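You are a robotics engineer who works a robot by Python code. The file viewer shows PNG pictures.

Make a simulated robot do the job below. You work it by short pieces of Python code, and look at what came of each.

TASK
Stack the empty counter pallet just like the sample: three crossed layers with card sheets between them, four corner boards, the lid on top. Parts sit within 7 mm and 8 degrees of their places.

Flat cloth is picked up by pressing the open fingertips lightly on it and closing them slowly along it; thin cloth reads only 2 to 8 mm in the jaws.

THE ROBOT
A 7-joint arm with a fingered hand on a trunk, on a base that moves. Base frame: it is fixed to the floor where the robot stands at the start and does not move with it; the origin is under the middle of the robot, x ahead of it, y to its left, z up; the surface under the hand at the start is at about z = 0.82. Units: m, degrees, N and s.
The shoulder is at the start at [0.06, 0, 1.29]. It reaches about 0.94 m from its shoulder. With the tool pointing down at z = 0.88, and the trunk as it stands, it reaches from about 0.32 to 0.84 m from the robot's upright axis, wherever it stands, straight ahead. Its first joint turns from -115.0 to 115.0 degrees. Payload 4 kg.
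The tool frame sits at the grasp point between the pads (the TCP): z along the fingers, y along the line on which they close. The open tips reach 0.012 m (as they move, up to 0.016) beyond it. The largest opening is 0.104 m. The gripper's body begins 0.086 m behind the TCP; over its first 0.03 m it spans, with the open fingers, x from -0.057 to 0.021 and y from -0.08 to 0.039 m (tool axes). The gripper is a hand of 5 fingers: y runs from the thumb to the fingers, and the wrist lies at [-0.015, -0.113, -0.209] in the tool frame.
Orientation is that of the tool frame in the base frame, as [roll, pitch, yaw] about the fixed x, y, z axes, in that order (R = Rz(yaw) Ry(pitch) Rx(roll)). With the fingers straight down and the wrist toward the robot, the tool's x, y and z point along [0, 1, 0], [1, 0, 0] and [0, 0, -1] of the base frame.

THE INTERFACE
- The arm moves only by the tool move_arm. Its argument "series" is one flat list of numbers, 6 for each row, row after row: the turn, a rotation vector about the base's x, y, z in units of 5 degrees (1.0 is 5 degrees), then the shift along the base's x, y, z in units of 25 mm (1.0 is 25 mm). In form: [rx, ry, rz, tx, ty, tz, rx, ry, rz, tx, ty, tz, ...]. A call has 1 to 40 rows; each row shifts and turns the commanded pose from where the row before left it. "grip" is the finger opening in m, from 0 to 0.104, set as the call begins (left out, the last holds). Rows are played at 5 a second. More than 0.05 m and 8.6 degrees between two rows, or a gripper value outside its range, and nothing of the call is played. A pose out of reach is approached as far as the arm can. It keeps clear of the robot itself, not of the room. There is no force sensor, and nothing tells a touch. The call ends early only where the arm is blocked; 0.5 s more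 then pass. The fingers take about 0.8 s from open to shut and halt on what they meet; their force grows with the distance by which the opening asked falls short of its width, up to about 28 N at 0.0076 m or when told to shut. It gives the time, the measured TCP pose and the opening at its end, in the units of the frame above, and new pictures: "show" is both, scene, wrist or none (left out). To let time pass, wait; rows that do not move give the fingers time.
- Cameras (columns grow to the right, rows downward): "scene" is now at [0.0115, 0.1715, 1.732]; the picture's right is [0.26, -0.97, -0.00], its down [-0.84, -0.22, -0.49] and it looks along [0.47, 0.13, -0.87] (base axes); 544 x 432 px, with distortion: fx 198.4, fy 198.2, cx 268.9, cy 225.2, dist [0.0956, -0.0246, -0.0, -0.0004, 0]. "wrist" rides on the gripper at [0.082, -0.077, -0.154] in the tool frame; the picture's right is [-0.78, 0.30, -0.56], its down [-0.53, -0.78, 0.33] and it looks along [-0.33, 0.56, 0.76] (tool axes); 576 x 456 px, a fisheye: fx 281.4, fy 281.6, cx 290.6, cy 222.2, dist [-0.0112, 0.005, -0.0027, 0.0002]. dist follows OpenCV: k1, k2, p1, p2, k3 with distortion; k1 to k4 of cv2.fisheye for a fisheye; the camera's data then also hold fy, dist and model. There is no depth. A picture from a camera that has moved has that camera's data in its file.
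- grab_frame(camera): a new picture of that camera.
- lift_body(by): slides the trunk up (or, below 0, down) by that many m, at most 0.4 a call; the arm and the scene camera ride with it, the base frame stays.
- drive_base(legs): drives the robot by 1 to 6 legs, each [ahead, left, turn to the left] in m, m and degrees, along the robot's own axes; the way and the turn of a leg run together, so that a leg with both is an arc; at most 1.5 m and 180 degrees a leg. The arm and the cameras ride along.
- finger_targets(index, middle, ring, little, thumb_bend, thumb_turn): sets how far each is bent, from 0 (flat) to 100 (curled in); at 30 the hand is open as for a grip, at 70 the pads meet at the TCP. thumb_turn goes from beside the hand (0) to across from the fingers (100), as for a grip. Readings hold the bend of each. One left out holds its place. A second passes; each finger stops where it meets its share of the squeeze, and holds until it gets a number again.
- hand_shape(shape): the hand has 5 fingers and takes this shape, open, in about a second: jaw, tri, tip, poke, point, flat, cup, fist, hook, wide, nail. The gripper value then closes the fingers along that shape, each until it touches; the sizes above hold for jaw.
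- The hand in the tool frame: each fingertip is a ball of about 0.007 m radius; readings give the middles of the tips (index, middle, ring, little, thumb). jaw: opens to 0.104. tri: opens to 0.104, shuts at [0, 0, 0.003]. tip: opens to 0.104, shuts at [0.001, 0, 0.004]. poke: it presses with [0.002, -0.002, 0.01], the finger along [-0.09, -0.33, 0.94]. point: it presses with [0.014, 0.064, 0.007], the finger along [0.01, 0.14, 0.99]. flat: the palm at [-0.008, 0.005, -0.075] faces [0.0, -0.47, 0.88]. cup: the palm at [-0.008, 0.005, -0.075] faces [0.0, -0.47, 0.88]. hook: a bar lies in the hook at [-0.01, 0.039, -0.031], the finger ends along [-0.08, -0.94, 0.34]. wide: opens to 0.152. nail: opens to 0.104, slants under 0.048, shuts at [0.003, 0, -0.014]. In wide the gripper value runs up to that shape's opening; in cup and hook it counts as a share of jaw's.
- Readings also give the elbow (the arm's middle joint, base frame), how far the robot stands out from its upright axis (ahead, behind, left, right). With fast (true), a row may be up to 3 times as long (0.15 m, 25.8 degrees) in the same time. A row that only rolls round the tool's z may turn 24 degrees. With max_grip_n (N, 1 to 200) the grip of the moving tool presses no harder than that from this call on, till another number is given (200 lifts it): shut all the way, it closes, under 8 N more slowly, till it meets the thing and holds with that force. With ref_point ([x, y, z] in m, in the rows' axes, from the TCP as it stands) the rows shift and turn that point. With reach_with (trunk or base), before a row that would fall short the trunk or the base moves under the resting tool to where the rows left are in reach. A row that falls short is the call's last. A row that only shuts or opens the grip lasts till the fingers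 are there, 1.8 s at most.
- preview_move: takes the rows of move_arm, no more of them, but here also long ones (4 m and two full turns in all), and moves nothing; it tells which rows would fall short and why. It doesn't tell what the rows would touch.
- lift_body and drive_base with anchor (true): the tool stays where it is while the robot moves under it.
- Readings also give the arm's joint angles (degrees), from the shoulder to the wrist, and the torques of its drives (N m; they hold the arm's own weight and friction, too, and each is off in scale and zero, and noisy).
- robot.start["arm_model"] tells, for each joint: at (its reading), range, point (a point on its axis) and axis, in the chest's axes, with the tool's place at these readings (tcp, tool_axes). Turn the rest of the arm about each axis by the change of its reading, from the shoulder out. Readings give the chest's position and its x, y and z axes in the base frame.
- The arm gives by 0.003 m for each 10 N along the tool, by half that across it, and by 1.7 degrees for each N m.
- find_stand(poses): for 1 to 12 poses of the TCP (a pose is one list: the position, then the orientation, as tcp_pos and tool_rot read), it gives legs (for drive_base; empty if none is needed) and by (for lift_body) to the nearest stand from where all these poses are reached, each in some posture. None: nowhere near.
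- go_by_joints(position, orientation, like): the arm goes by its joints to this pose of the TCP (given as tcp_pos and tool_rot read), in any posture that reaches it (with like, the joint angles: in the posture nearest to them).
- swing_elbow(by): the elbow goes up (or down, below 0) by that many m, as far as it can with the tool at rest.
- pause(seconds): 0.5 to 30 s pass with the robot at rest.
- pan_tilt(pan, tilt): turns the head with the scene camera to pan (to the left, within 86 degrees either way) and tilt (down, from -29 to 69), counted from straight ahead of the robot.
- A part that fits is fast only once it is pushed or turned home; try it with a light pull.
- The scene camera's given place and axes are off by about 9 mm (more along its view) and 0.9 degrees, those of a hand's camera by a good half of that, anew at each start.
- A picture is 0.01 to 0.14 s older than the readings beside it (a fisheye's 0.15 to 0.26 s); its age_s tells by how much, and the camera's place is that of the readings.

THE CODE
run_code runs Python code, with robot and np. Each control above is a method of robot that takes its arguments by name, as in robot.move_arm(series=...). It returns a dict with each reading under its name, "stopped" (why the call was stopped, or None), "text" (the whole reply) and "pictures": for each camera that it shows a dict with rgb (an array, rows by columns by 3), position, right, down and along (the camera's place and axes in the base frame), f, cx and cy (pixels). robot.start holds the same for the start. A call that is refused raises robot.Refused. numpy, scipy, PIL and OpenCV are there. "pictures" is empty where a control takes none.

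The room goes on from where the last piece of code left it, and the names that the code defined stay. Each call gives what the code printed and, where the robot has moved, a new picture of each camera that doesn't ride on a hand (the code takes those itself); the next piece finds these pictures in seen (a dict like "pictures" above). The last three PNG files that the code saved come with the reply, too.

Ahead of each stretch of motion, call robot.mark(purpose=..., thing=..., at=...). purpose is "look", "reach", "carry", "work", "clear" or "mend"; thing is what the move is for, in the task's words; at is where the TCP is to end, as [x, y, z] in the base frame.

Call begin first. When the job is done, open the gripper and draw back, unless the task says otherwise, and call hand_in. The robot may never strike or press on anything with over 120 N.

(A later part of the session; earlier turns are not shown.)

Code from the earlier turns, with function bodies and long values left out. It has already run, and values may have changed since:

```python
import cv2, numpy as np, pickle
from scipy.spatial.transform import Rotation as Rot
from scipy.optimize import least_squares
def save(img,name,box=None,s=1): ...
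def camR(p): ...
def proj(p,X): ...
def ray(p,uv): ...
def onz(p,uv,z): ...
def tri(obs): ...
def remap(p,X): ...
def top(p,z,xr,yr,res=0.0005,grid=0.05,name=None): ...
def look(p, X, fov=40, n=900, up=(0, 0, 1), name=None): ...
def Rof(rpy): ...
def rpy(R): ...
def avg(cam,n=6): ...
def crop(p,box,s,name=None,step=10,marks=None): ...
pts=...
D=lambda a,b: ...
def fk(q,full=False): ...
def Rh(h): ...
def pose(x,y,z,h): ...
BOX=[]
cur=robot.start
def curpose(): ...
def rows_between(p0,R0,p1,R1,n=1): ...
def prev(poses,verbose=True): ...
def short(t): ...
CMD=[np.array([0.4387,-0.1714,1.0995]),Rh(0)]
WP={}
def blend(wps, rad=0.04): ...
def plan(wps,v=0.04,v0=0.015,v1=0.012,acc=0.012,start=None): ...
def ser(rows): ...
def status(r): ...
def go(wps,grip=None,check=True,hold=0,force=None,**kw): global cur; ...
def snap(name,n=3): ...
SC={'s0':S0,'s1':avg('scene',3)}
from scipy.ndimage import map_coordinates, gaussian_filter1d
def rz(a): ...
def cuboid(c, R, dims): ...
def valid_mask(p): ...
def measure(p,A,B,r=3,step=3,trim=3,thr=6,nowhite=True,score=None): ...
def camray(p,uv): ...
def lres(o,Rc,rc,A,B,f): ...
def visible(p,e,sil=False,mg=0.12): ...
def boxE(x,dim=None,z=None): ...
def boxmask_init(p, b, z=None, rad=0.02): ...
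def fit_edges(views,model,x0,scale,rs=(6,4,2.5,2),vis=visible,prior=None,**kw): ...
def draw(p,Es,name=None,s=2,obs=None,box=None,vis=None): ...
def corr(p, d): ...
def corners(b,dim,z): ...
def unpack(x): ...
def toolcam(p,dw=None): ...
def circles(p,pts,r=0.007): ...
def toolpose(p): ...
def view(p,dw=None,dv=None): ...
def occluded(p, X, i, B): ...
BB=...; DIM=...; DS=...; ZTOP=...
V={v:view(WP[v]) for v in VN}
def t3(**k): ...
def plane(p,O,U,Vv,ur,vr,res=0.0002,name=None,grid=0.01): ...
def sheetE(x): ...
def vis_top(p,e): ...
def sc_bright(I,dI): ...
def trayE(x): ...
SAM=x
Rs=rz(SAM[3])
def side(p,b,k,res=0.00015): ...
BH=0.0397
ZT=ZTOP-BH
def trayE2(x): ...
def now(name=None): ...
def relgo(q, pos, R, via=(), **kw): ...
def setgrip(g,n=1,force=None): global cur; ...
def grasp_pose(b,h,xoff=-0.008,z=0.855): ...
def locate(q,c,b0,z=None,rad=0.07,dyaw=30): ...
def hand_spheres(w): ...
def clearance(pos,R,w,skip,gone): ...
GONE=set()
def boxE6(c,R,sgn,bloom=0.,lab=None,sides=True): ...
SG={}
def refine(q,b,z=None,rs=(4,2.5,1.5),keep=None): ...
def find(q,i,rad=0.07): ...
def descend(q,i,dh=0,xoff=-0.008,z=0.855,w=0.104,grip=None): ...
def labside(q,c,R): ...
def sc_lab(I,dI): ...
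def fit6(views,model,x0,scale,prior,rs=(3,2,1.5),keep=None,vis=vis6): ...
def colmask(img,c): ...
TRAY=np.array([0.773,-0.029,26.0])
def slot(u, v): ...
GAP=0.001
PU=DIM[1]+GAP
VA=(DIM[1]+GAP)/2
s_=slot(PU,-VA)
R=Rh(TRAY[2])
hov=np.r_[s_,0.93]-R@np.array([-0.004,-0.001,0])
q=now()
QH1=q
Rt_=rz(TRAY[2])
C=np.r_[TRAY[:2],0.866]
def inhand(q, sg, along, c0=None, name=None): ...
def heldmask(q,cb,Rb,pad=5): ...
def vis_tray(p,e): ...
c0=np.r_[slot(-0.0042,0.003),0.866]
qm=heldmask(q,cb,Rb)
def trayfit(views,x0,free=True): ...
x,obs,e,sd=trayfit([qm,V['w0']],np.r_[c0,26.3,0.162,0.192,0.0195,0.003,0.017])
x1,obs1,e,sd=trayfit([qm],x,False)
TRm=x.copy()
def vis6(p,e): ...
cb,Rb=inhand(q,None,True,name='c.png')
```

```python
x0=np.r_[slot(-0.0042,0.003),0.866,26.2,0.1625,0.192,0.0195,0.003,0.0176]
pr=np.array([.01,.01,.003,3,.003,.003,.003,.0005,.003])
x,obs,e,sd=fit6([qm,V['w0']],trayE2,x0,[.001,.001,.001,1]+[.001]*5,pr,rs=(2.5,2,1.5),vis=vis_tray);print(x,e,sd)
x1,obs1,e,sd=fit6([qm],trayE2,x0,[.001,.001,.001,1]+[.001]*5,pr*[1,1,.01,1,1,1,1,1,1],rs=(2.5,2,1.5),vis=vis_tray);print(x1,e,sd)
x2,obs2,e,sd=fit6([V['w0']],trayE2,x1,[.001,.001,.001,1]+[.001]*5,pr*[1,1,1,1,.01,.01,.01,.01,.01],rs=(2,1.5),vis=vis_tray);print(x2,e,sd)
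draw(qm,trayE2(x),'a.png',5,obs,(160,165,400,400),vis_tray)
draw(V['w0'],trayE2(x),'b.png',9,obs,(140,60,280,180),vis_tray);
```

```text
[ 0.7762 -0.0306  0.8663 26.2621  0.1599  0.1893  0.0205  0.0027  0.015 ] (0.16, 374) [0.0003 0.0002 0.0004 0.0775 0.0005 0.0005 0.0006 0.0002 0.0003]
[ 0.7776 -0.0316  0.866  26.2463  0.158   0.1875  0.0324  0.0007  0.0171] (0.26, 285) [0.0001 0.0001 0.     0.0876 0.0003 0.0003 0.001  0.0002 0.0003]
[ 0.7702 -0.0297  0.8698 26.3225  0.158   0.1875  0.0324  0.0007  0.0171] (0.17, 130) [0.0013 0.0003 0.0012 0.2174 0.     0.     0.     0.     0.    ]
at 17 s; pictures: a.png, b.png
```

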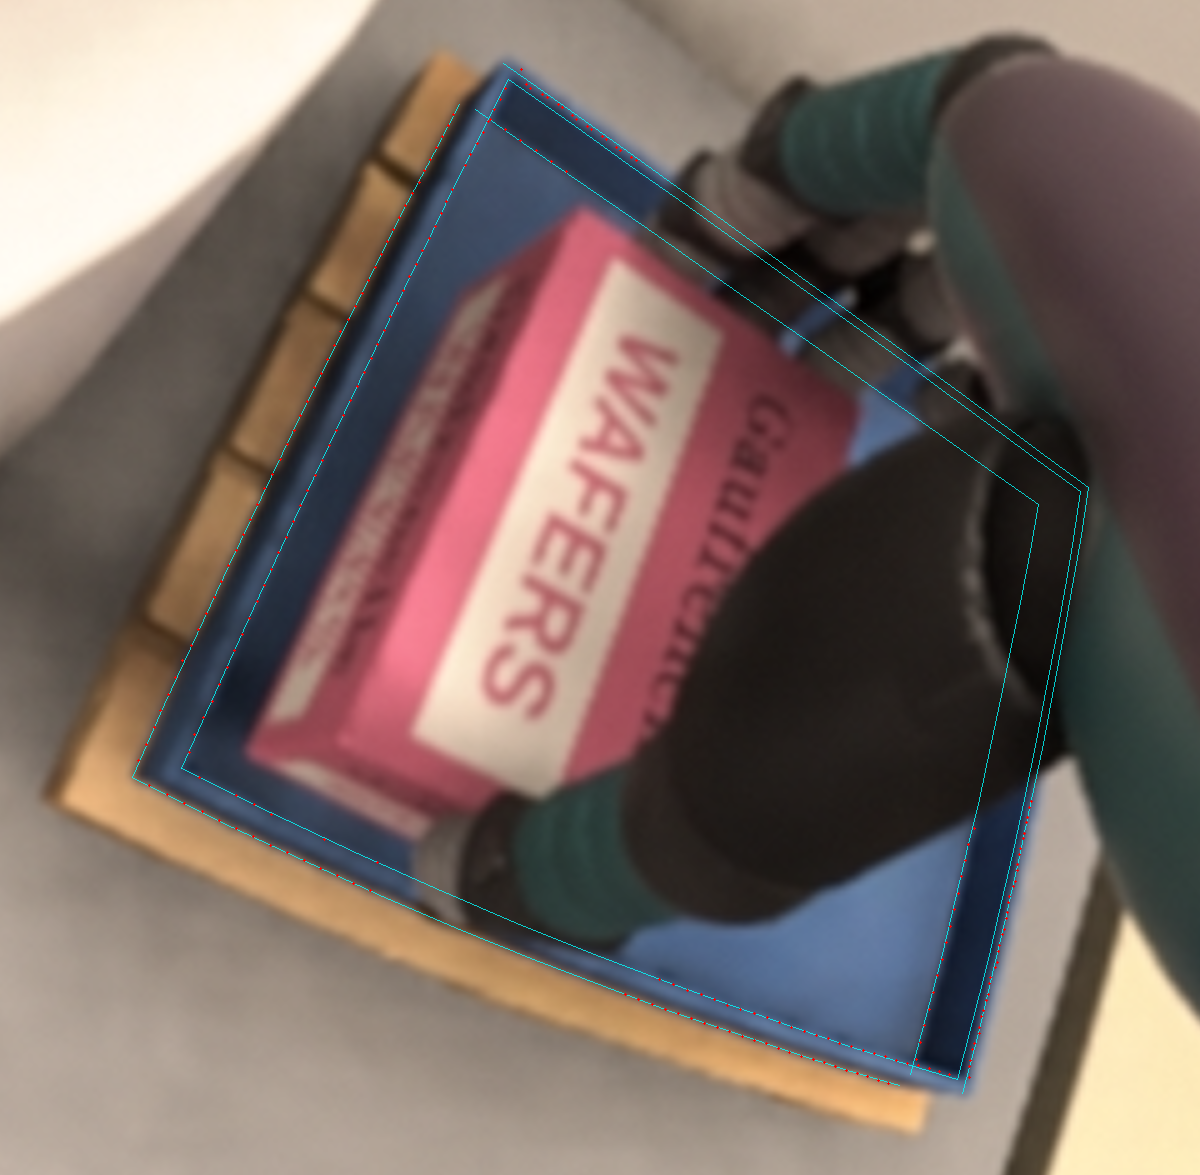

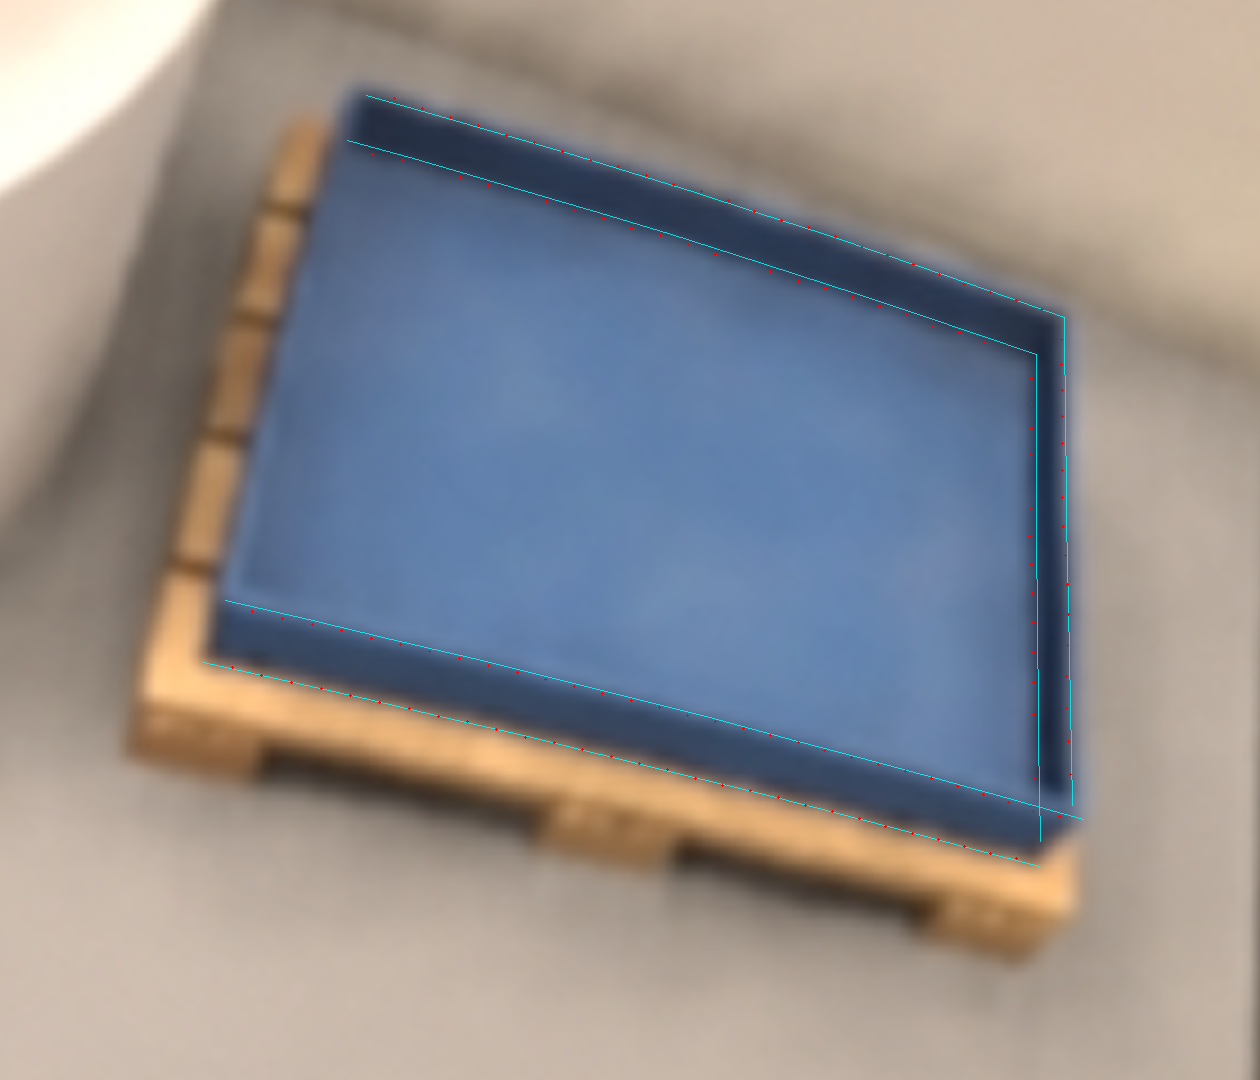

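```python
TRAY=np.r_[slot(-0.0036,0.0028),26.25];ZF=0.8495;PITCH=0.042;print(TRAY)
TRm=np.r_[TRAY[:2],0.866,TRAY[2],0.162,0.1918,0.019,0.003,0.016]
PU=0.0586;PU2=0.0438;VA=0.0293;VB=0.0437
def toolfor(u,v,ztop,cb,Rb,along,dyaw=0):
    Rw=rz(TRAY[2]+dyaw+(0 if along else 90));R=Rw@Rb.T
    return np.r_[slot(u,v),ztop]-R@cb,R
def intray(q,cb,Rb,along):
    c=q['tt']+q['tR']@cb;d=(c-np.r_[TRAY[:2],0])@rz(TRAY[2]);Rr=rz(TRAY[2]+(0 if along else 90)).T@q['tR']@Rb
    return np.array([d[1],d[0],d[2]]),Rot.from_matrix(Rr).as_rotvec(degrees=True)
pos,R=toolfor(PU,-VA,ZF+BH,cb,Rb,True);print(pos,rpy(R))
relgo(q,pos+[0,0,0.004],R,via=[(pos+[0,0,0.03],R,0.01)],v=0.02,v1=0.006)
q=now();print(intray(q,cb,Rb,True),(PU,-VA,ZF+BH))
draw(q,trayE2(TRm),'a.png',4,None,(150,130,420,430));
```

```text
[ 0.7771 -0.031  26.25  ]
[0.7235 0.0123 0.8852] [178.8671   0.3365 117.5134]
t 18.2 tcp [0.7251 0.0144 0.8901] err mm [-0.3  1.2  0.9] rot err [ 0.07  0.05 -0.07] w 0.0848 stopped None
(array([ 0.0595, -0.0274,  0.8931]), array([ 0.2735, -0.0592,  0.0335])) (0.0586, -0.0293, 0.8892)
at 18 s; pictures: scene, a.png
```

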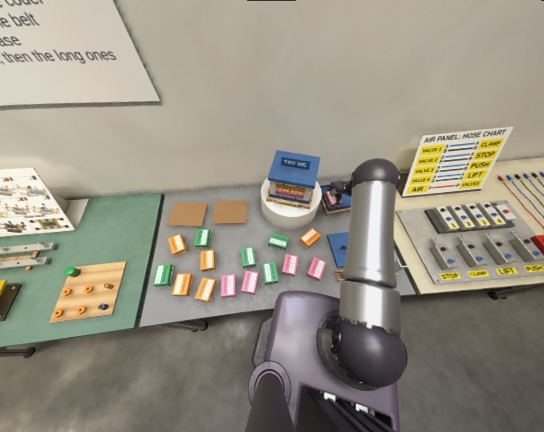

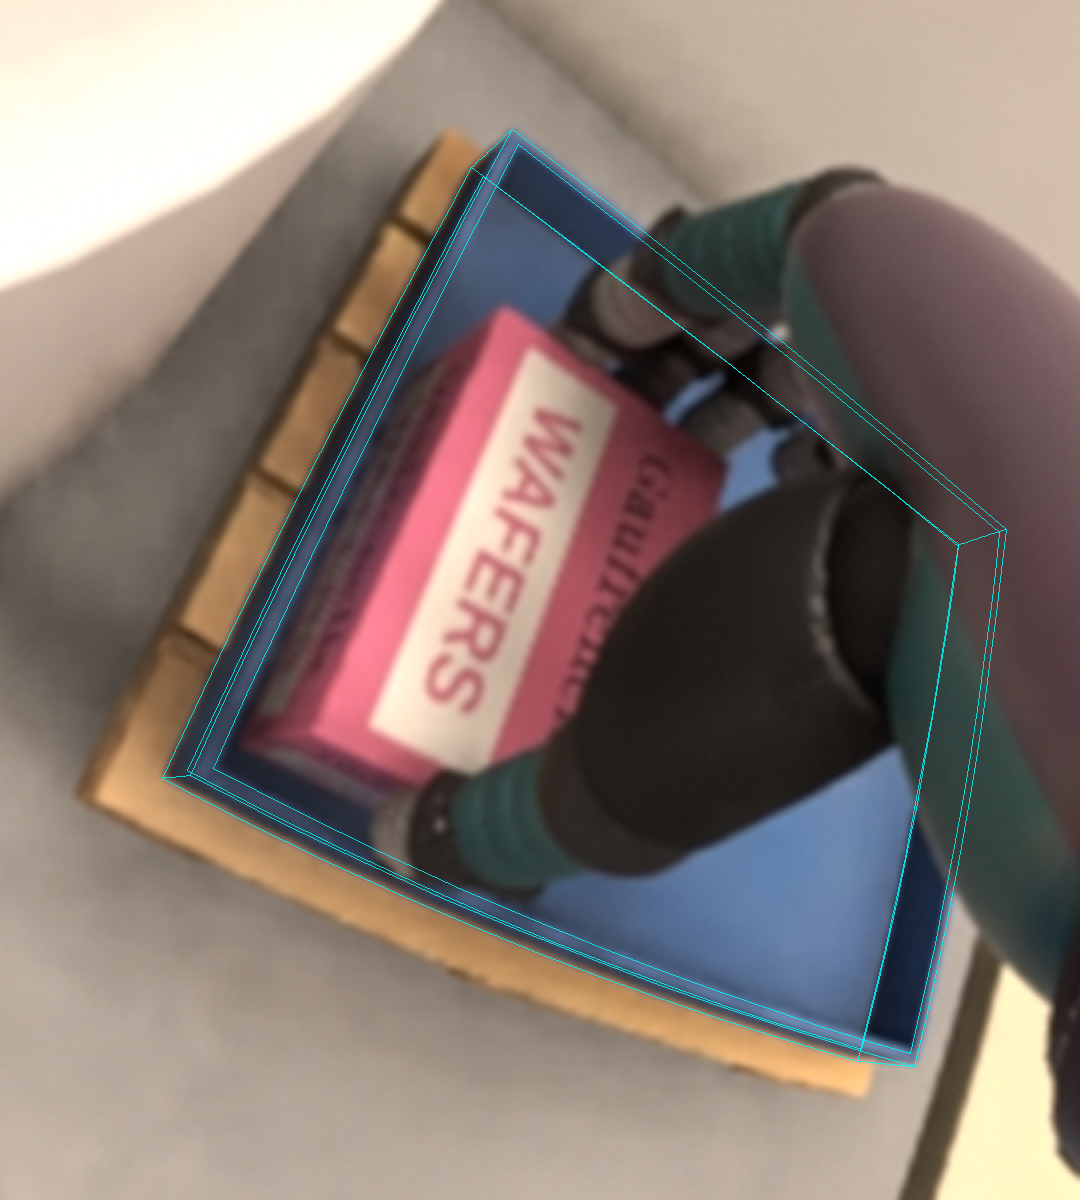

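```python
def sc_blue(I,dI): 
    c=(I[...,2]-I[...,0])/(I.sum(2)+30)*300
    return np.abs(gaussian_filter1d(c,2,axis=1,order=1)*4)
def trayoff(q,ib=True,name=None,rs=(2.5,1.5)):
    # where this view sees the tray, against the stored pose: (u,v in mm, yaw)
    x=TRm[[0,1,3]].copy();mod=lambda x:trayE2(np.r_[x[:2],TRm[2],x[2],TRm[4:]])
    for r in rs:
        obs=[]
        for k,e in enumerate(mod(x)):
            v=q['position']-(e[0]+e[1])/2;v/=np.linalg.norm(v);b=v@e[3]
            if (e[4]=='ob' and b>0.03) or (e[4]=='ot' and b<-0.03): uv=measure(q,e[0],e[1],r=r,nowhite=False,score=sc_blue,thr=6)
            elif ib and e[4]=='ib' and b>0.2: uv=measure(q,e[0],e[1],r=r,nowhite=False,thr=5)
            else: continue
            if len(uv)>2: obs.append((q,k,camray(q,uv),uv))
        def f(y):
            E=mod(y);rr=[]
            for p,k,rc,uv in obs:
                e=lres(p['position'],camR(p),rc,E[k][0],E[k][1],p['f']);rr.append(np.sign(e)*np.sqrt(.25*np.log1p(e*e/.25))/0.3/np.sqrt(max(1,len(e)/3)))
            return np.concatenate(rr+[(y-TRm[[0,1,3]])/[.002,.002,.5]])
        x=least_squares(f,x,x_scale=[.001,.001,1]).x
    E=mod(x);info=[(E[k][4]+str(k%4),len(uv),round(float(np.median(lres(p['position'],camR(p),rc,E[k][0],E[k][1],p['f']))),2)) for p,k,rc,uv in obs]
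    d=(np.r_[x[:2]-TRm[:2],0])@rz(TRm[3])
    if name: draw(q,E,name,3,obs,(100,80,480,450),vis_tray)
    return np.array([d[1]*1000,d[0]*1000,x[2]-TRm[3]]),info
print(trayoff(qm));print(trayoff(heldmask(q,cb,Rb)))
cb,Rb=inhand(q,None,True)
pos,R=toolfor(PU,-VA,ZF+BH,cb,Rb,True)
relgo(q,pos,R,v=0.004,v0=0.003,v1=0.003)
q=now();print(intray(q,cb,Rb,True),(PU,-VA,ZF+BH));print(trayoff(heldmask(q,cb,Rb)));inhand(q,None,True);
```

```text
(array([0.2108, 0.6858, 0.6296]), [('ot2', 11, -1.49), ('ot3', 10, -0.01), ('ob0', 17, -0.78), ('ob1', 35, -0.24), ('ib2', 15, -0.23), ('ib3', 5, -0.08)])
(array([0.7015, 0.9229, 0.8481]), [('ot2', 10, -1.67), ('ot3', 10, 0.18), ('ob0', 10, -0.26), ('ob1', 37, -0.3), ('ib2', 17, -0.42), ('ib3', 7, -0.3)])
in hand mm [-4.1  0.1 -3.4] deg [ 1.27 -0.72  1.23] (0.2, 208) sd [0.3 0.3 0.7] [0.46 0.3  0.2 ]
t 18.9 tcp [0.7226 0.0127 0.8875] err mm [-1.   1.2  1.5] rot err [-0.12 -0.18 -0.01] w 0.0849 stopped None
(array([ 0.0588, -0.0286,  0.8904]), array([-0.2495, -0.005 , -0.0211])) (0.0586, -0.0293, 0.8892)
(array([2.5816, 0.1148, 0.8732]), [('ot2', 11, -1.21), ('ot3', 11, -0.09), ('ob1', 36, -0.4), ('ib2', 17, 0.19), ('ib3', 9, -0.24)])
in hand mm [-4.5  0.2 -3.4] deg [1.16 0.16 1.05] (0.23, 203) sd [0.3  0.3  0.69] [0.45 0.29 0.19]
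at 19 s; pictures: scene
```

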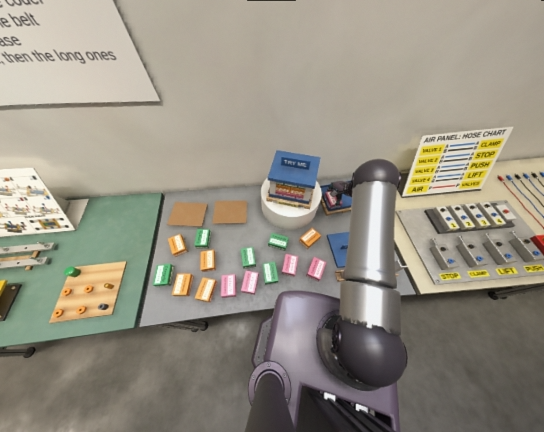

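```python
robot.mark(purpose='clear',thing='pink box',at=[0.7226,0.0127,0.95])
setgrip(0.104)
q=now();print(cur['fingertips'])
def placed(q,u,v,ztop,along,name=None,fz=True,keep=None):
    c0=np.r_[slot(u,v),ztop];yaw=TRAY[2]+(0 if along else 90);sg=labside(q,c0,rz(yaw))
    mod=lambda x:boxE6(x[:3],rz(x[3]),sg,x[4],sides=False)
    x,obs,e,sd=fit6([q],mod,np.r_[c0,yaw,0],[.001,.001,.001,1,.001],np.array([.005,.005,1e-5 if fz else .003,3,.0004]),rs=(4,2.5,1.5),keep=keep or (lambda k,e:e[4] in 'lt'))
    d=(x[:3]-np.r_[TRAY[:2],0])@rz(TRAY[2]);print('placed: du %.1f dv %.1f dz %.1f dyaw %.2f'%((d[1]-u)*1e3,(d[0]-v)*1e3,(x[2]-ztop)*1e3,x[3]-yaw),e)
    if name: draw(q,mod(x),name,3,obs,(100,80,480,450),vis6)
    return np.array([d[1],d[0],x[2],x[3]-yaw])
placed(q,PU,-VA,ZF+BH,True);placed(q,PU,-VA,ZF+BH,True,fz=False)
def trayview(q,z,name,res=0.0002):
    Rt_=rz(TRAY[2]);return plane(q,np.r_[TRAY[:2],z],-Rt_[:,1],Rt_[:,0],(-0.12,0.12),(-0.105,0.105),res=res,name=name)
trayview(q,0.866,'a.png');
```

```text
t 20.5 tcp [0.7221 0.0124 0.8852] err mm [-1.5  0.9 -0.8] rot err [-0.12 -0.18 -0.01] w 0.1031 stopped None
[31.0, 30.0, 30.0, 31.0, 30.0, 97.0] [[0.0063, 0.0579, 0.0037], [-0.011, 0.0589, 0.0039], [-0.0284, 0.0592, 0.0001], [-0.0431, 0.0574, -0.0193], [0.0, -0.06, 0.0021]]
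[[0.0063, 0.0579, 0.0037], [-0.011, 0.0589, 0.0039], [-0.0284, 0.0592, 0.0001], [-0.0431, 0.0574, -0.0193], [0.0, -0.06, 0.0021]]
placed: du -0.7 dv -0.8 dz 0.0 dyaw 0.67 (0.24, 131)
placed: du -0.3 dv -1.3 dz 1.0 dyaw 0.65 (0.19, 131)
at 21 s; pictures: scene, a.png
```

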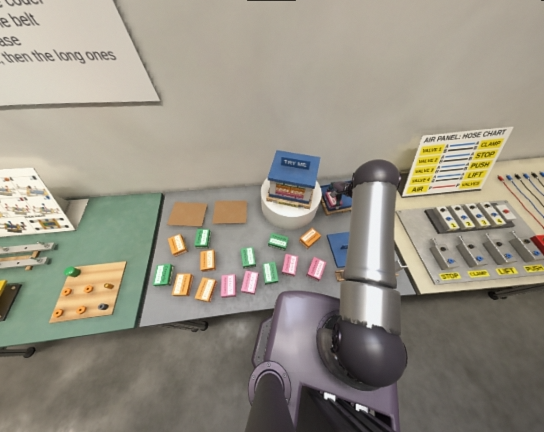

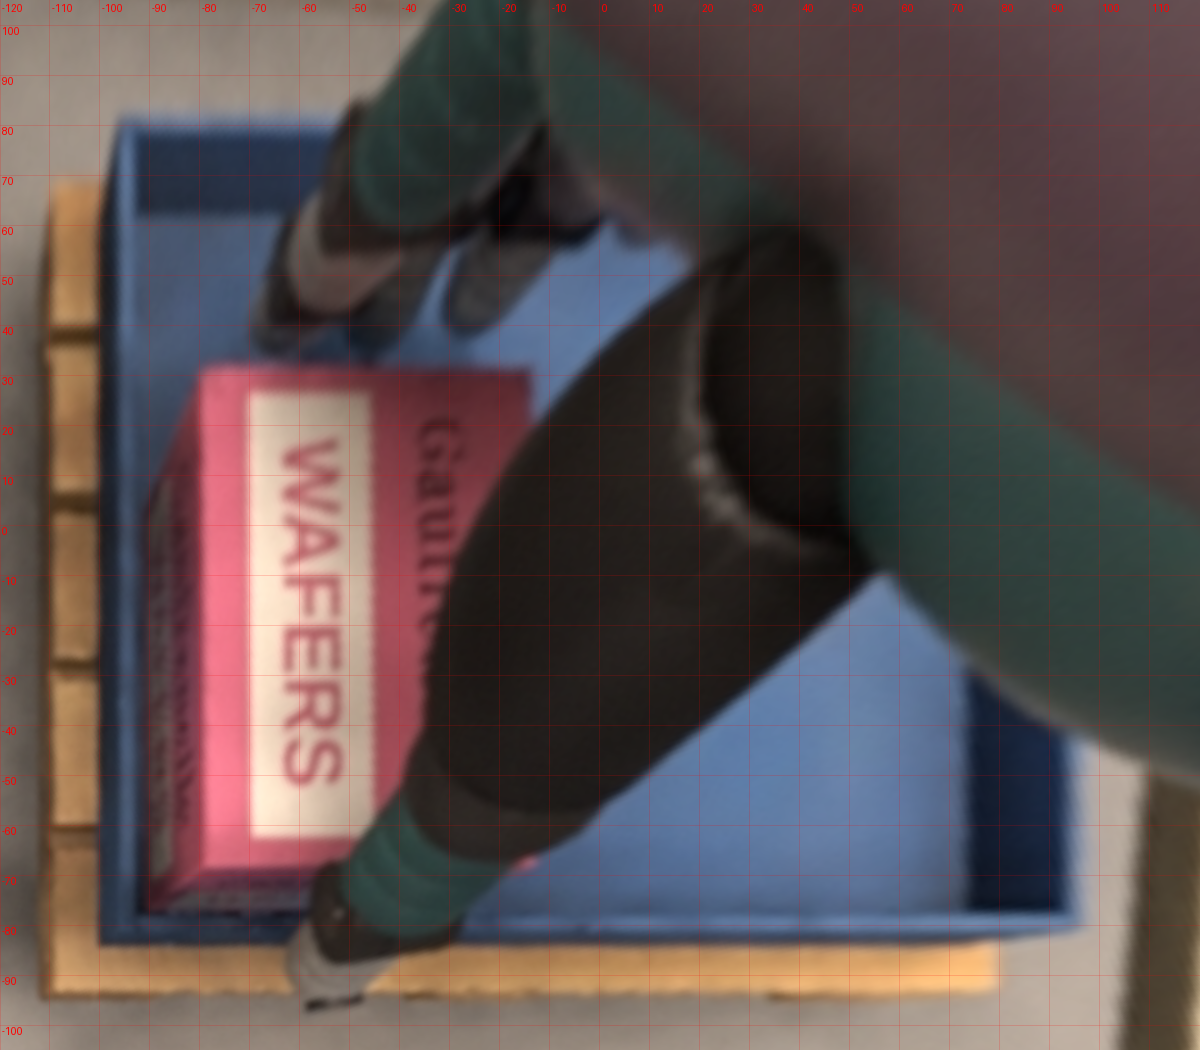

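```python
ZF=0.8503
PLACED={13:np.array([PU-0.0006,-VA-0.001,ZF+BH,0.66])}
HP=[(np.array([x,y,z]),0.004) for x in (-0.054,-0.015,0.02) for y in (-0.064,0.07) for z in (0.007,-0.03,-0.07,-0.11)]
HP+=[(np.array([0.082,-0.077,-0.154]),0.03),(np.array([-0.015,-0.113,-0.209]),0.05),(np.array([-0.01,-0.06,-0.15]),0.05)]
NW=np.array([np.cos(np.radians(22)),np.sin(np.radians(22)),0]);DWALL=0.868
def boxdist(X,c,yaw,half):
    d=np.abs((X-c)@rz(yaw))-half
    return np.linalg.norm(np.maximum(d,0),axis=-1)+np.minimum(d.max(-1),0)
OBST={'boards':lambda X:boxdist(X,np.array([0.385,-0.18,0.88]),21,np.array([0.025,0.135,0.066])),
 'sign':lambda X:boxdist(X,np.array([0.495,-0.118,0.85]),21,np.array([0.005,0.062,0.035])),
 'sample':lambda X:boxdist(X,np.array([0.665,0.229,1.03]),0.7,np.array([0.09,0.106,0.08])),
 'ssign':lambda X:boxdist(X,np.array([0.666,0.229,1.13]),0.7,np.array([0.004,0.062,0.025])),
 'pedestal':lambda X:np.linalg.norm(np.maximum(np.stack([np.hypot(X[...,0]-0.665,X[...,1]-0.229)-0.15,X[...,2]-0.952],-1),0),axis=-1),
 'wall':lambda X:DWALL-X@NW}
def pathcheck(wps,held=None,start=None,**kw):
    d=blend([tuple(start or CMD)]+list(wps))[::3];pts=np.array([h[0] for h in HP]);rad=np.array([h[1] for h in HP])
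    if held is not None: pts=np.r_[pts,held];rad=np.r_[rad,np.zeros(len(held))]
    X=np.array([p+pts@R.T for p,R in d]);out={k:round(float((f(X)-rad).min())*1000) for k,f in OBST.items()}
    return out
def boxpts(cb,Rb): return np.array([e[0] for e in cuboid(cb,Rb,(DIM[0],DIM[1],BH))[:8]])
def best_grip(i,dhs,gone):
    out=[]
    for dh in dhs:
        along=dh%180==0
        for w in ((0.104,0.098) if along else (0.082,0.074,0.070)):
            cl=[(clearance(*grasp_pose(BB[i],BB[i][2]+dh,xo,0.855 if along else 0.860),w,i,gone)[0],xo) for xo in ((-0.008,-0.004,0) if along else (-0.012,-0.006,0,0.005))]
            out.append((round(BB[i][2]+dh),w,[float(c[0]) for c in cl]))
    return out
for i,dhs,g in ((10,(0,),{13}),(3,(0,),{13,10}),(4,(0,),{13,10}),(4,(90,-90),{13,10,3}),(3,(90,-90),{13,10,4}),(9,(90,-90),{13,10})):
    print(i,best_grip(i,dhs,g))
for X in ([(V['w3'],(300,52)),],):
    pass
print([np.round(onz(V['w3'],np.array(uv)/2,ZT)@NW,4) for uv in ((560,100),(650,215),(720,320))],[np.round(onz(V['w0'],np.array(uv)/2,ZT)@NW,4) for uv in ((350,120),(450,160),(550,200))],np.round(onz(QH1,np.array((520,275))/2,ZT)@NW,4),np.round(onz(QH1,np.array((610,350))/2,ZT)@NW,4))
```

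```text
10 [(-11, 0.104, [51.7, 55.4, 59.0]), (-11, 0.098, [52.9, 56.6, 60.2])]
3 [(20, 0.104, [38.5, 34.8, 31.1]), (20, 0.098, [39.6, 36.0, 32.4])]
4 [(5, 0.104, [4.3, 5.7, 7.1]), (5, 0.098, [7.2, 8.5, 9.9])]
4 [(95, 0.082, [14.3, 10.4, 7.8, 6.4]), (95, 0.074, [16.8, 13.4, 11.1, 9.7]), (95, 0.07, [18.2, 15.0, 12.8, 11.4]), (-85, 0.082, [5.1, 7.0, 9.0, 10.6]), (-85, 0.074, [8.9, 10.8, 12.8, 14.4]), (-85, 0.07, [10.8, 12.7, 14.7, 16.3])]
3 [(110, 0.082, [1.4, -0.3, -0.9, 1.4]), (110, 0.074, [5.2, 3.5, 3.0, 3.8]), (110, 0.07, [7.2, 5.4, 4.9, 5.2]), (-70, 0.082, [1.6, 2.8, 4.1, 5.2]), (-70, 0.074, [4.3, 5.7, 7.2, 8.4]), (-70, 0.07, [5.9, 7.3, 8.8, 10.1])]
9 [(92, 0.082, [7.5, 9.8, 12.0, 13.8]), (92, 0.074, [11.3, 13.5, 15.7, 17.6]), (92, 0.07, [13.1, 15.3, 17.6, 19.4]), (-88, 0.082, [16.4, 13.0, 10.7, 9.0]), (-88, 0.074, [19.3, 16.2, 14.1, 12.4]), (-88, 0.07, [20.8, 17.9, 15.8, 14.1])]
[np.float64(0.8612), np.float64(0.8734), np.float64(0.8782)] [np.float64(0.8672), np.float64(0.8583), np.float64(0.8602)] 0.8777 0.8776
at 21 s; pictures: none, as the robot has not moved
```

```python
def check(wps,held=None,mn=12):
    c=pathcheck(wps,held);print('path',c)
    if min(c.values())<mn: raise RuntimeError('too close')
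def approach(i,dh,via,xoff,z,w,hz=0.045):
    pos,R=grasp_pose(BB[i],BB[i][2]+dh,xoff,z)
    wps=via+[(pos+[0,0,hz+0.035],R,0.03),(pos+[0,0,hz],R)]
    check(wps);robot.mark(purpose='reach',thing={'P':'pink','O':'orange','G':'green'}[BOX[i]['c']]+' box',at=[float(a) for a in pos])
    go(wps,v=0.045,grip=w);q=now();b0=BB[i].copy()
    x,sg,e,obs=refine(q,BB[i])
    if e[1]<90 or e[0]>0.4 or np.hypot(*(x[:2]-b0[:2]))>0.005:
        print('searching',x,e);find(q,i)
        draw(q,boxE6(np.r_[BB[i][:2],ZTOP],rz(BB[i][2]),SG[i]),'a.png',2,None,None,vis6);raise RuntimeError('box not where expected')
    print('box',i,x,np.round((x[:2]-b0[:2])*1000,1),e);BB[i]=x;SG[i]=sg
    return q
def take(q,i,dh,xoff,z,w,squeeze=0.004):
    b=BB[i];pos,R=grasp_pose(b,b[2]+dh,xoff,z);print('clear',clearance(pos,R,w,i,GONE))
    hz=min(q['tt'][2]-pos[2],0.035)
    via=[(pos+[0,0,hz-0.006],R,0.01)] if np.linalg.norm(q['tt'][:2]-pos[:2])>0.003 else []
    relgo(q,pos,R,via=via,v=0.02,v1=0.008)
    q=now();x,sg,e,obs=refine(q,b)
    loc=q['tR'].T@(np.array([x[0],x[1],ZTOP])-q['tt']);print('box in tool',np.round(loc*1000,1),e,'err',np.round((q['tt']-pos)*1000,1))
    draw(q,boxE6(np.r_[x[:2],ZTOP],rz(x[2]),sg),'a.png',3,obs,(150,150,420,420),vis6)
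    if e[1]<70 or e[0]>0.45 or abs(loc[1])>0.004 or abs(loc[0]-xoff)>0.005 or abs(q['tt'][2]-pos[2])>0.0035: raise RuntimeError('check the grasp')
    BB[i]=x;setgrip(round(DIM[0 if dh%180==0 else 1]-squeeze,4));GONE.add(i)
    return loc
up=lambda dz,r=0.03:(CMD[0]+[0,0,dz],CMD[1],r)
q=approach(10,0,[up(0.075,0.04),([0.55,-0.02,0.965],Rh(12),0.1)],-0.007,0.855,0.104)
loc=take(q,10,0,-0.007,0.855,0.104)
```

```text
path {'boards': 7, 'sign': 54, 'sample': 47, 'ssign': 102, 'pedestal': 38, 'wall': 114}
Traceback (most recent call last):
  File "code35", line 28, in <module>
    q=approach(10,0,[up(0.075,0.04),([0.55,-0.02,0.965],Rh(12),0.1)],-0.007,0.855,0.104)
  File "code35", line 8, in approach
    check(wps);robot.mark(purpose='reach',thing={'P':'pink','O':'orange','G':'green'}[BOX[i]['c']]+' box',at=[float(a) for a in pos])
    ~~~~~^^^^^
  File "code35", line 4, in check
    if min(c.values())<mn: raise RuntimeError('too close')
                           ^^^^^^^^^^^^^^^^^^^^^^^^^^^^^^^
RuntimeError: too close
at 21 s; pictures: none, as the robot has not moved
```

```python
V['s1']=corr(SC['s1'],DS);V['s2']=corr(SC['s2'],DS)
for k,(a,b) in pts.items():
    if k[:2] in('cb','hT','hB','li'):
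        X,e=tri([(V['s0'],np.array(a)),(V['w0'],np.array(b))]);print(k,X,e)
crop(V['s2'],(325,245,415,290),14,'b.png');
q=approach(10,0,[up(0.08,0.04),([0.54,0.0,0.97],Rh(12),0.08),([0.40,0.055,0.965],Rh(-5),0.05)],-0.007,0.855,0.104)
loc=take(q,10,0,-0.007,0.855,0.104)
```

```text
lidBL [0.5293 0.0057 0.8382] [array([-0. , -0.3]), array([-0.2,  0.9])]
lidBR [ 0.6019 -0.1733  0.8416] [array([ 0. , -0.1]), array([-0.1,  0.3])]
lidFL [ 0.3784 -0.0563  0.8376] [array([0.1, 0.1]), array([-0.1, -0.3])]
lidFR [ 0.4532 -0.2372  0.836 ] [array([0., 0.]), array([-0., -0.])]
hTL [ 0.4691 -0.0596  0.8768] [array([0.2, 0.3]), array([-0. , -1.1])]
hTR [ 0.51   -0.1698  0.8861] [array([0.1, 0.1]), array([-0.1, -0.5])]
hBL [ 0.4669 -0.061   0.8376] [array([0.1, 0.1]), array([-0. , -0.3])]
cb1 [ 0.3313 -0.0803  0.9484] [array([0.4, 0.3]), array([-0.8, -1.6])]
cb2 [ 0.3535 -0.14    0.9471] [array([0.4, 0.2]), array([-0.9, -1.2])]
cb3 [ 0.376  -0.1999  0.9481] [array([0.2, 0.1]), array([-0.5, -0.4])]
cb1b [ 0.3553 -0.0718  0.9477] [array([0.1, 0.1]), array([-0.1, -0.3])]
cb1r [ 0.3393 -0.1068  0.9486] [array([-0.1, -0.1]), array([0.4, 0.6])]
path {'boards': 33, 'sign': 73, 'sample': 42, 'ssign': 101, 'pedestal': 30, 'wall': 114}
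t 23.8 tcp [0.3401 0.0441 0.9001] err mm [-1.4 -0.6  0.1] rot err [-0.12 -0.08  0.06] w 0.1029 stopped None
box 10 [  0.3395   0.0373 -10.9341] [-0.2 -0.7] (0.14, 131)
clear (np.float64(53.3), 14)
t 24.8 tcp [0.3417 0.0444 0.856 ] err mm [-1.1 -0.1  0.1] rot err [-0.28 -0.1   0.23] w 0.1029 stopped None
box in tool [-6.7 -0.4 -4.1] (0.17, 104) err [ 0.8  0.6 -0.2]
t 25.9 tcp [0.3429 0.0438 0.8553] err mm [ 0.1 -0.7 -0.6] rot err [-0.3  -0.2   0.23] w 0.0905 stopped None
[34.0, 39.0, 39.0, 38.0, 36.0, 98.0] [[0.0067, 0.0518, 0.0051], [-0.0118, 0.0479, 0.0044], [-0.0284, 0.0485, 0.0018], [-0.0432, 0.0497, -0.015], [-0.0003, -0.0466, 0.004]]
at 26 s; pictures: scene, b.png, a.png
```

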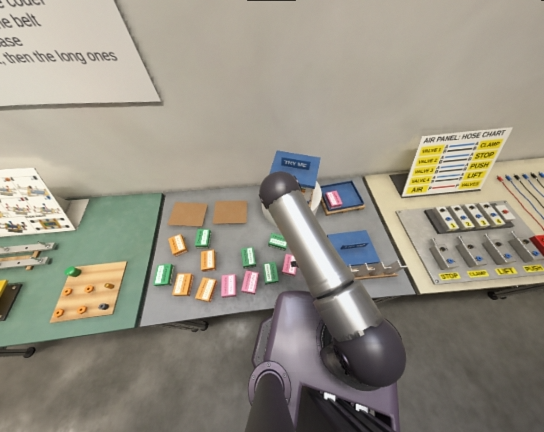

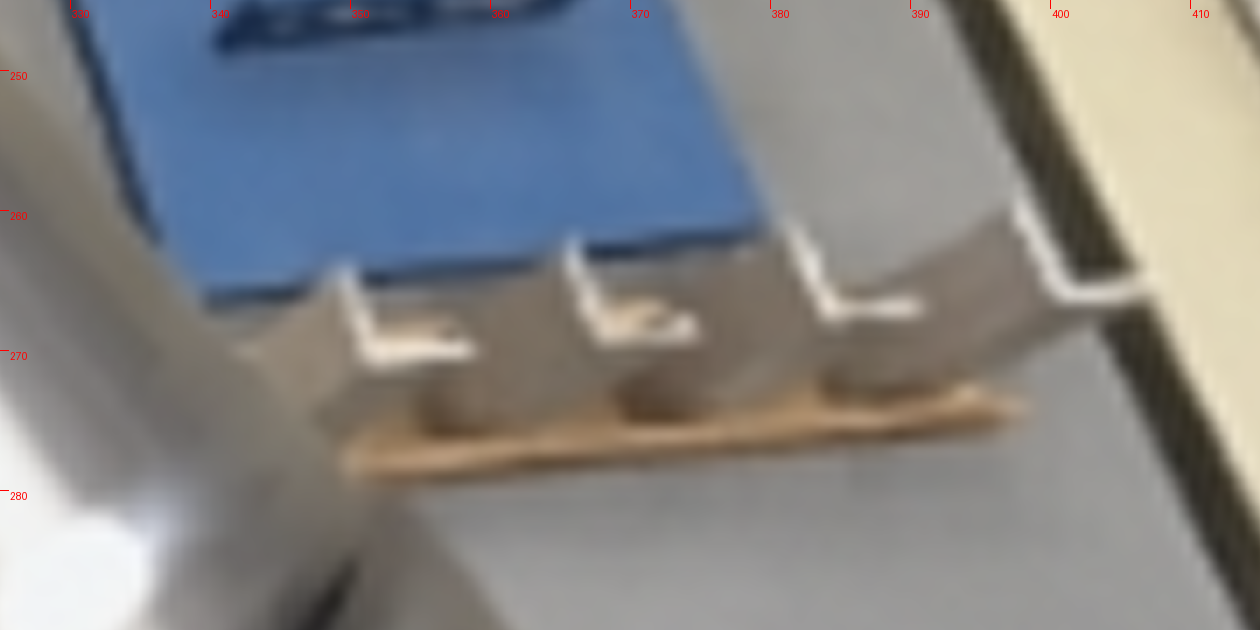

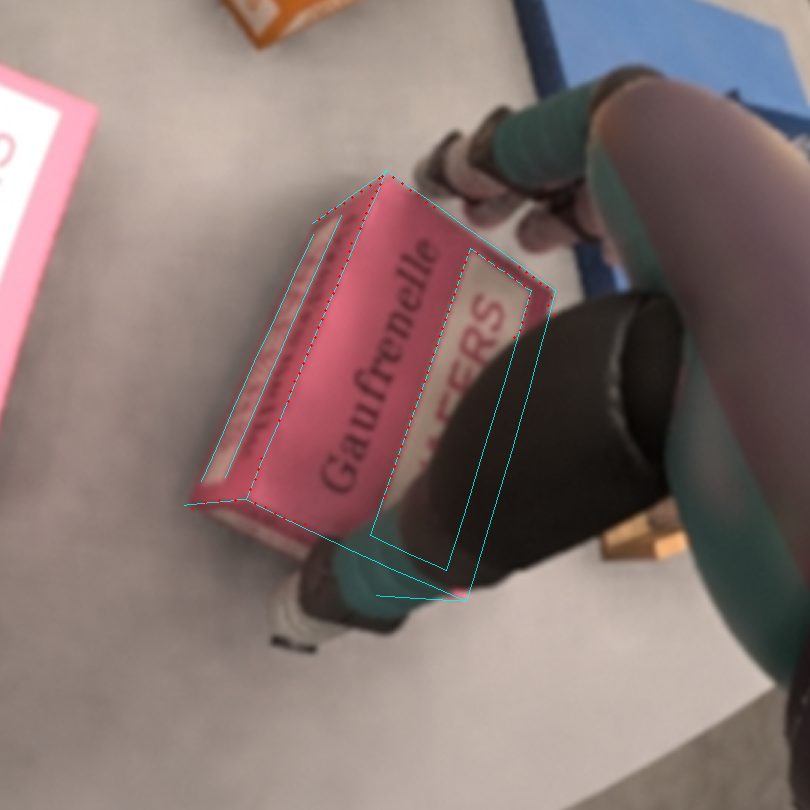

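```python
q=now();cb,Rb=inhand(q,None,True,c0=loc,name='b.png')
def carry(via,u,v,ztop,cb,Rb,along,hz,thing,du=0,dv=0):
    pos,R=toolfor(u+du,v+dv,ztop,cb,Rb,along)
    wps=via+[(pos+[0,0,hz+0.025],R,0.025),(pos+[0,0,hz],R)]
    check(wps,boxpts(cb,Rb));robot.mark(purpose='carry',thing=thing,at=[float(a) for a in toolfor(u,v,ztop,cb,Rb,along)[0]])
    go(wps,v=0.045);q=now()
    cb,Rb=inhand2(q,cb,Rb,'a.png');print(intray(q,cb,Rb,along),cur['fingertips'])
    return q,cb,Rb
def inhand2(q,c0,R0,name=None):
    t=toolcam(q);t['mask']=valid_mask(q);sg=labside(t,c0,R0)
    mod=lambda x:boxE6(x[:3],Rot.from_rotvec(x[3:6],degrees=True).as_matrix()@R0,sg,x[6])
    x,obs,e,sd=fit6([t],mod,np.r_[c0,0,0,0,0],[.001]*3+[1]*3+[.001],np.array([.002,.002,.001,1.5,1.5,3,.0004]),rs=(4,2.5,1.5))
    print('in hand mm',np.round(x[:3]*1000,1),'change deg',np.round(x[3:6],2),e)
    if name: draw(t,mod(x),name,3,obs,(100,100,440,440),vis6)
    if e[1]<90 or e[0]>0.45: raise RuntimeError('poor in-hand fit')
    return x[:3],Rot.from_rotvec(x[3:6],degrees=True).as_matrix()@R0
if abs(np.degrees(np.arctan2(Rb[0,0],Rb[1,0])))<5:
    q,cb,Rb=carry([(CMD[0]+[0,0.005,0.10],CMD[1],0.04),([0.43,0.045,0.97],Rh(0),0.05),([0.58,-0.04,0.975],Rh(18),0.08)],0,-VA,ZF+BH,cb,Rb,True,0.05,'pink box',du=-0.003)
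```

```text
in hand mm [-6.7  0.4 -5. ] deg [ 2.38 -0.29  0.57] (0.23, 165) sd [0.29 0.25 0.61] [0.46 0.35 0.17]
path {'boards': 31, 'sign': 57, 'sample': 79, 'ssign': 145, 'pedestal': 65, 'wall': 110}
t 29.4 tcp [ 0.7481 -0.0415  0.9364] err mm [-0.9 -0.8  1.4] rot err [-0.06  0.17 -0.23] w 0.0895 stopped None
in hand mm [-6.7 -0.5 -4.2] change deg [ 0.25 -1.29 -0.2 ] (0.36, 178)
(array([-0.0029, -0.0318,  0.9398]), array([-1.2963,  0.4303, -0.0411])) [[0.0055, 0.0493, 0.0044], [-0.0111, 0.0473, 0.0044], [-0.0282, 0.047, -0.0003], [-0.0415, 0.0484, -0.0136], [0.0008, -0.0479, 0.0041]]
at 29 s; pictures: scene, b.png, a.png
```

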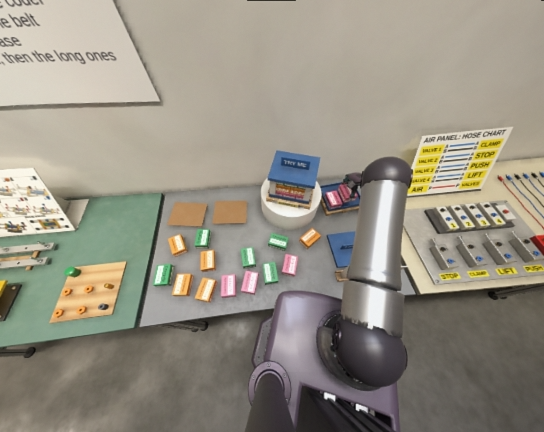

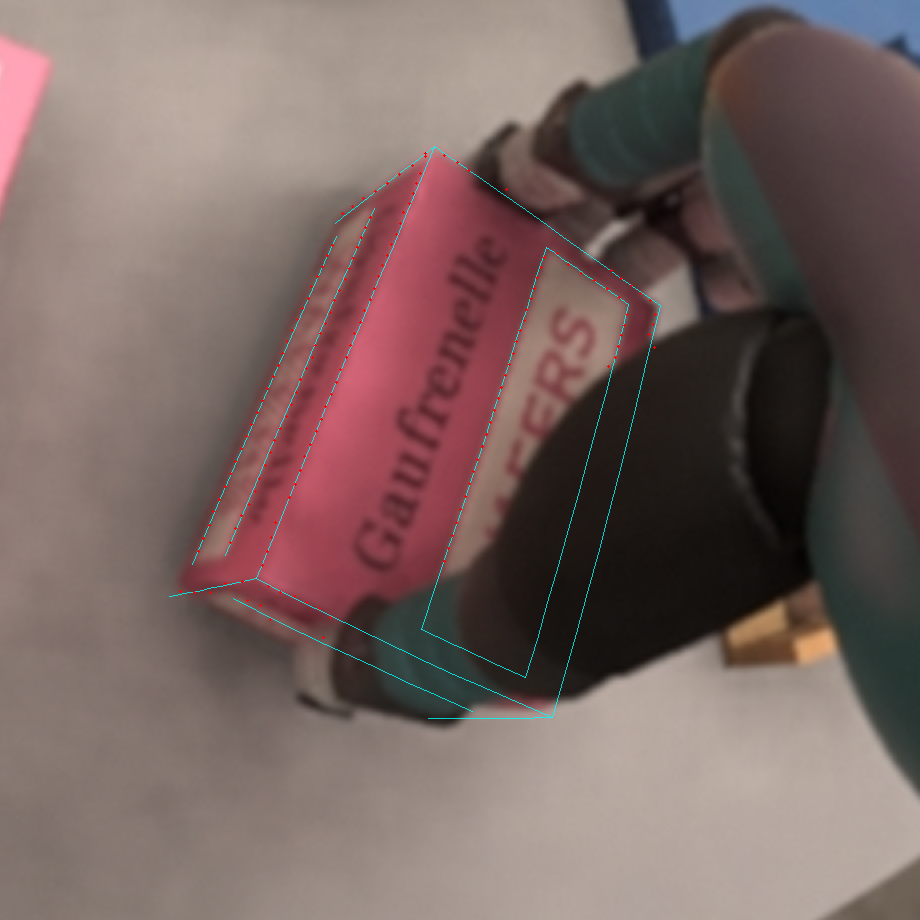

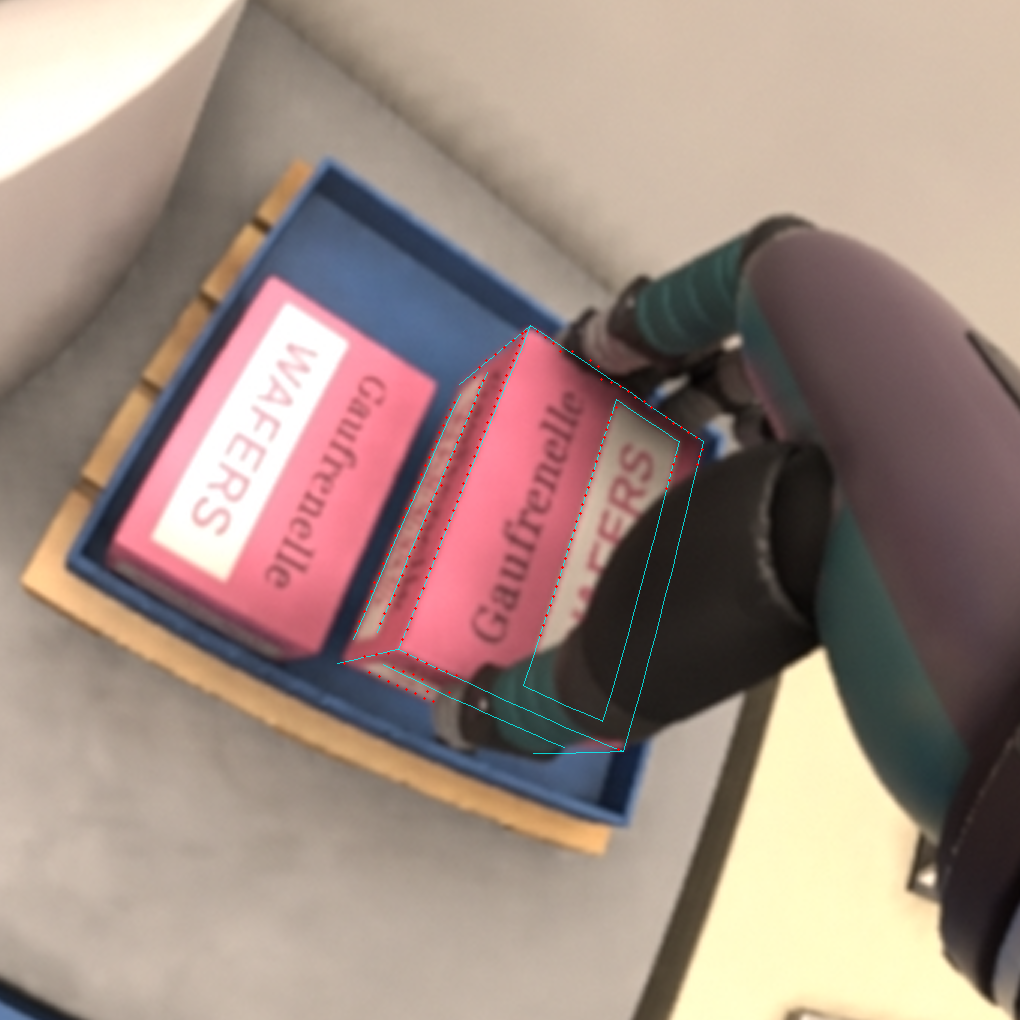

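```python
def gripped(q,i,dh):
    x,sg,e,obs=refine(q,BB[i],keep=lambda k,e:e[4] in 'lt');c=np.r_[x[:2],ZTOP]
    cb=q['tR'].T@(c-q['tt']);Rb=q['tR'].T@rz(x[2])
    ref=Rh(0).T@rz(0 if dh%180==0 else 90)
    if np.trace(ref.T@Rb)<0: Rb=Rb@rz(180)
    print('gripped',np.round(cb*1000,1),np.round(Rot.from_matrix(Rb@ref.T).as_rotvec(degrees=True),2),e)
    return cb,Rb
def inhand2(q,c0,R0,name=None,loose=1):
    t=toolcam(q);t['mask']=valid_mask(q);sg=labside(t,c0,R0)
    mod=lambda x:boxE6(x[:3],Rot.from_rotvec(x[3:6],degrees=True).as_matrix()@R0,sg,x[6],sides=False)
    x,obs,e,sd=fit6([t],mod,np.r_[c0,0,0,0,0],[.001]*3+[1]*3+[.001],np.array([.002,.002,.0003*loose,.3*loose,.4*loose,3,.0004]),rs=(4,2.5,1.5),keep=lambda k,e:e[4] in 'lt')
    print('in hand mm',np.round(x[:3]*1000,1),'change deg',np.round(x[3:6],2),e)
    if name: draw(t,mod(x),name,3,obs,(100,100,440,440),vis6)
    if e[1]<60 or e[0]>0.45: raise RuntimeError('poor in-hand fit')
    return x[:3],Rot.from_rotvec(x[3:6],degrees=True).as_matrix()@R0
keys=list(WP);qg=view(WP[keys[-2]])
cb,Rb=gripped(qg,10,0);inhand2(qg,cb,Rb,loose=5);inhand2(q,cb,Rb,loose=5)
cb,Rb=inhand2(q,cb,Rb,'a.png')
qm=heldmask(q,cb,Rb)
placed(qm,PU,-VA,ZF+BH,True);placed(qm,PU,-VA,ZF+BH,True,fz=False)
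trayview(q,0.866,'b.png');
```

```text
gripped [-7.4  0.9 -3.4] [0.16 0.09 0.34] (0.33, 91)
in hand mm [-7.   0.7 -4.3] change deg [ 1.84 -0.8   0.15] (0.18, 92)
in hand mm [-7.  -0.3 -3.6] change deg [ 2.52 -2.5  -0.01] (0.17, 96)
in hand mm [-7.   0.4 -3.6] change deg [-0.08 -0.56 -0.95] (0.45, 82)
placed: du -1.4 dv -0.9 dz 0.0 dyaw 0.41 (0.12, 145)
placed: du -1.4 dv -1.0 dz 0.3 dyaw 0.41 (0.13, 145)
at 29 s; pictures: a.png, b.png
```

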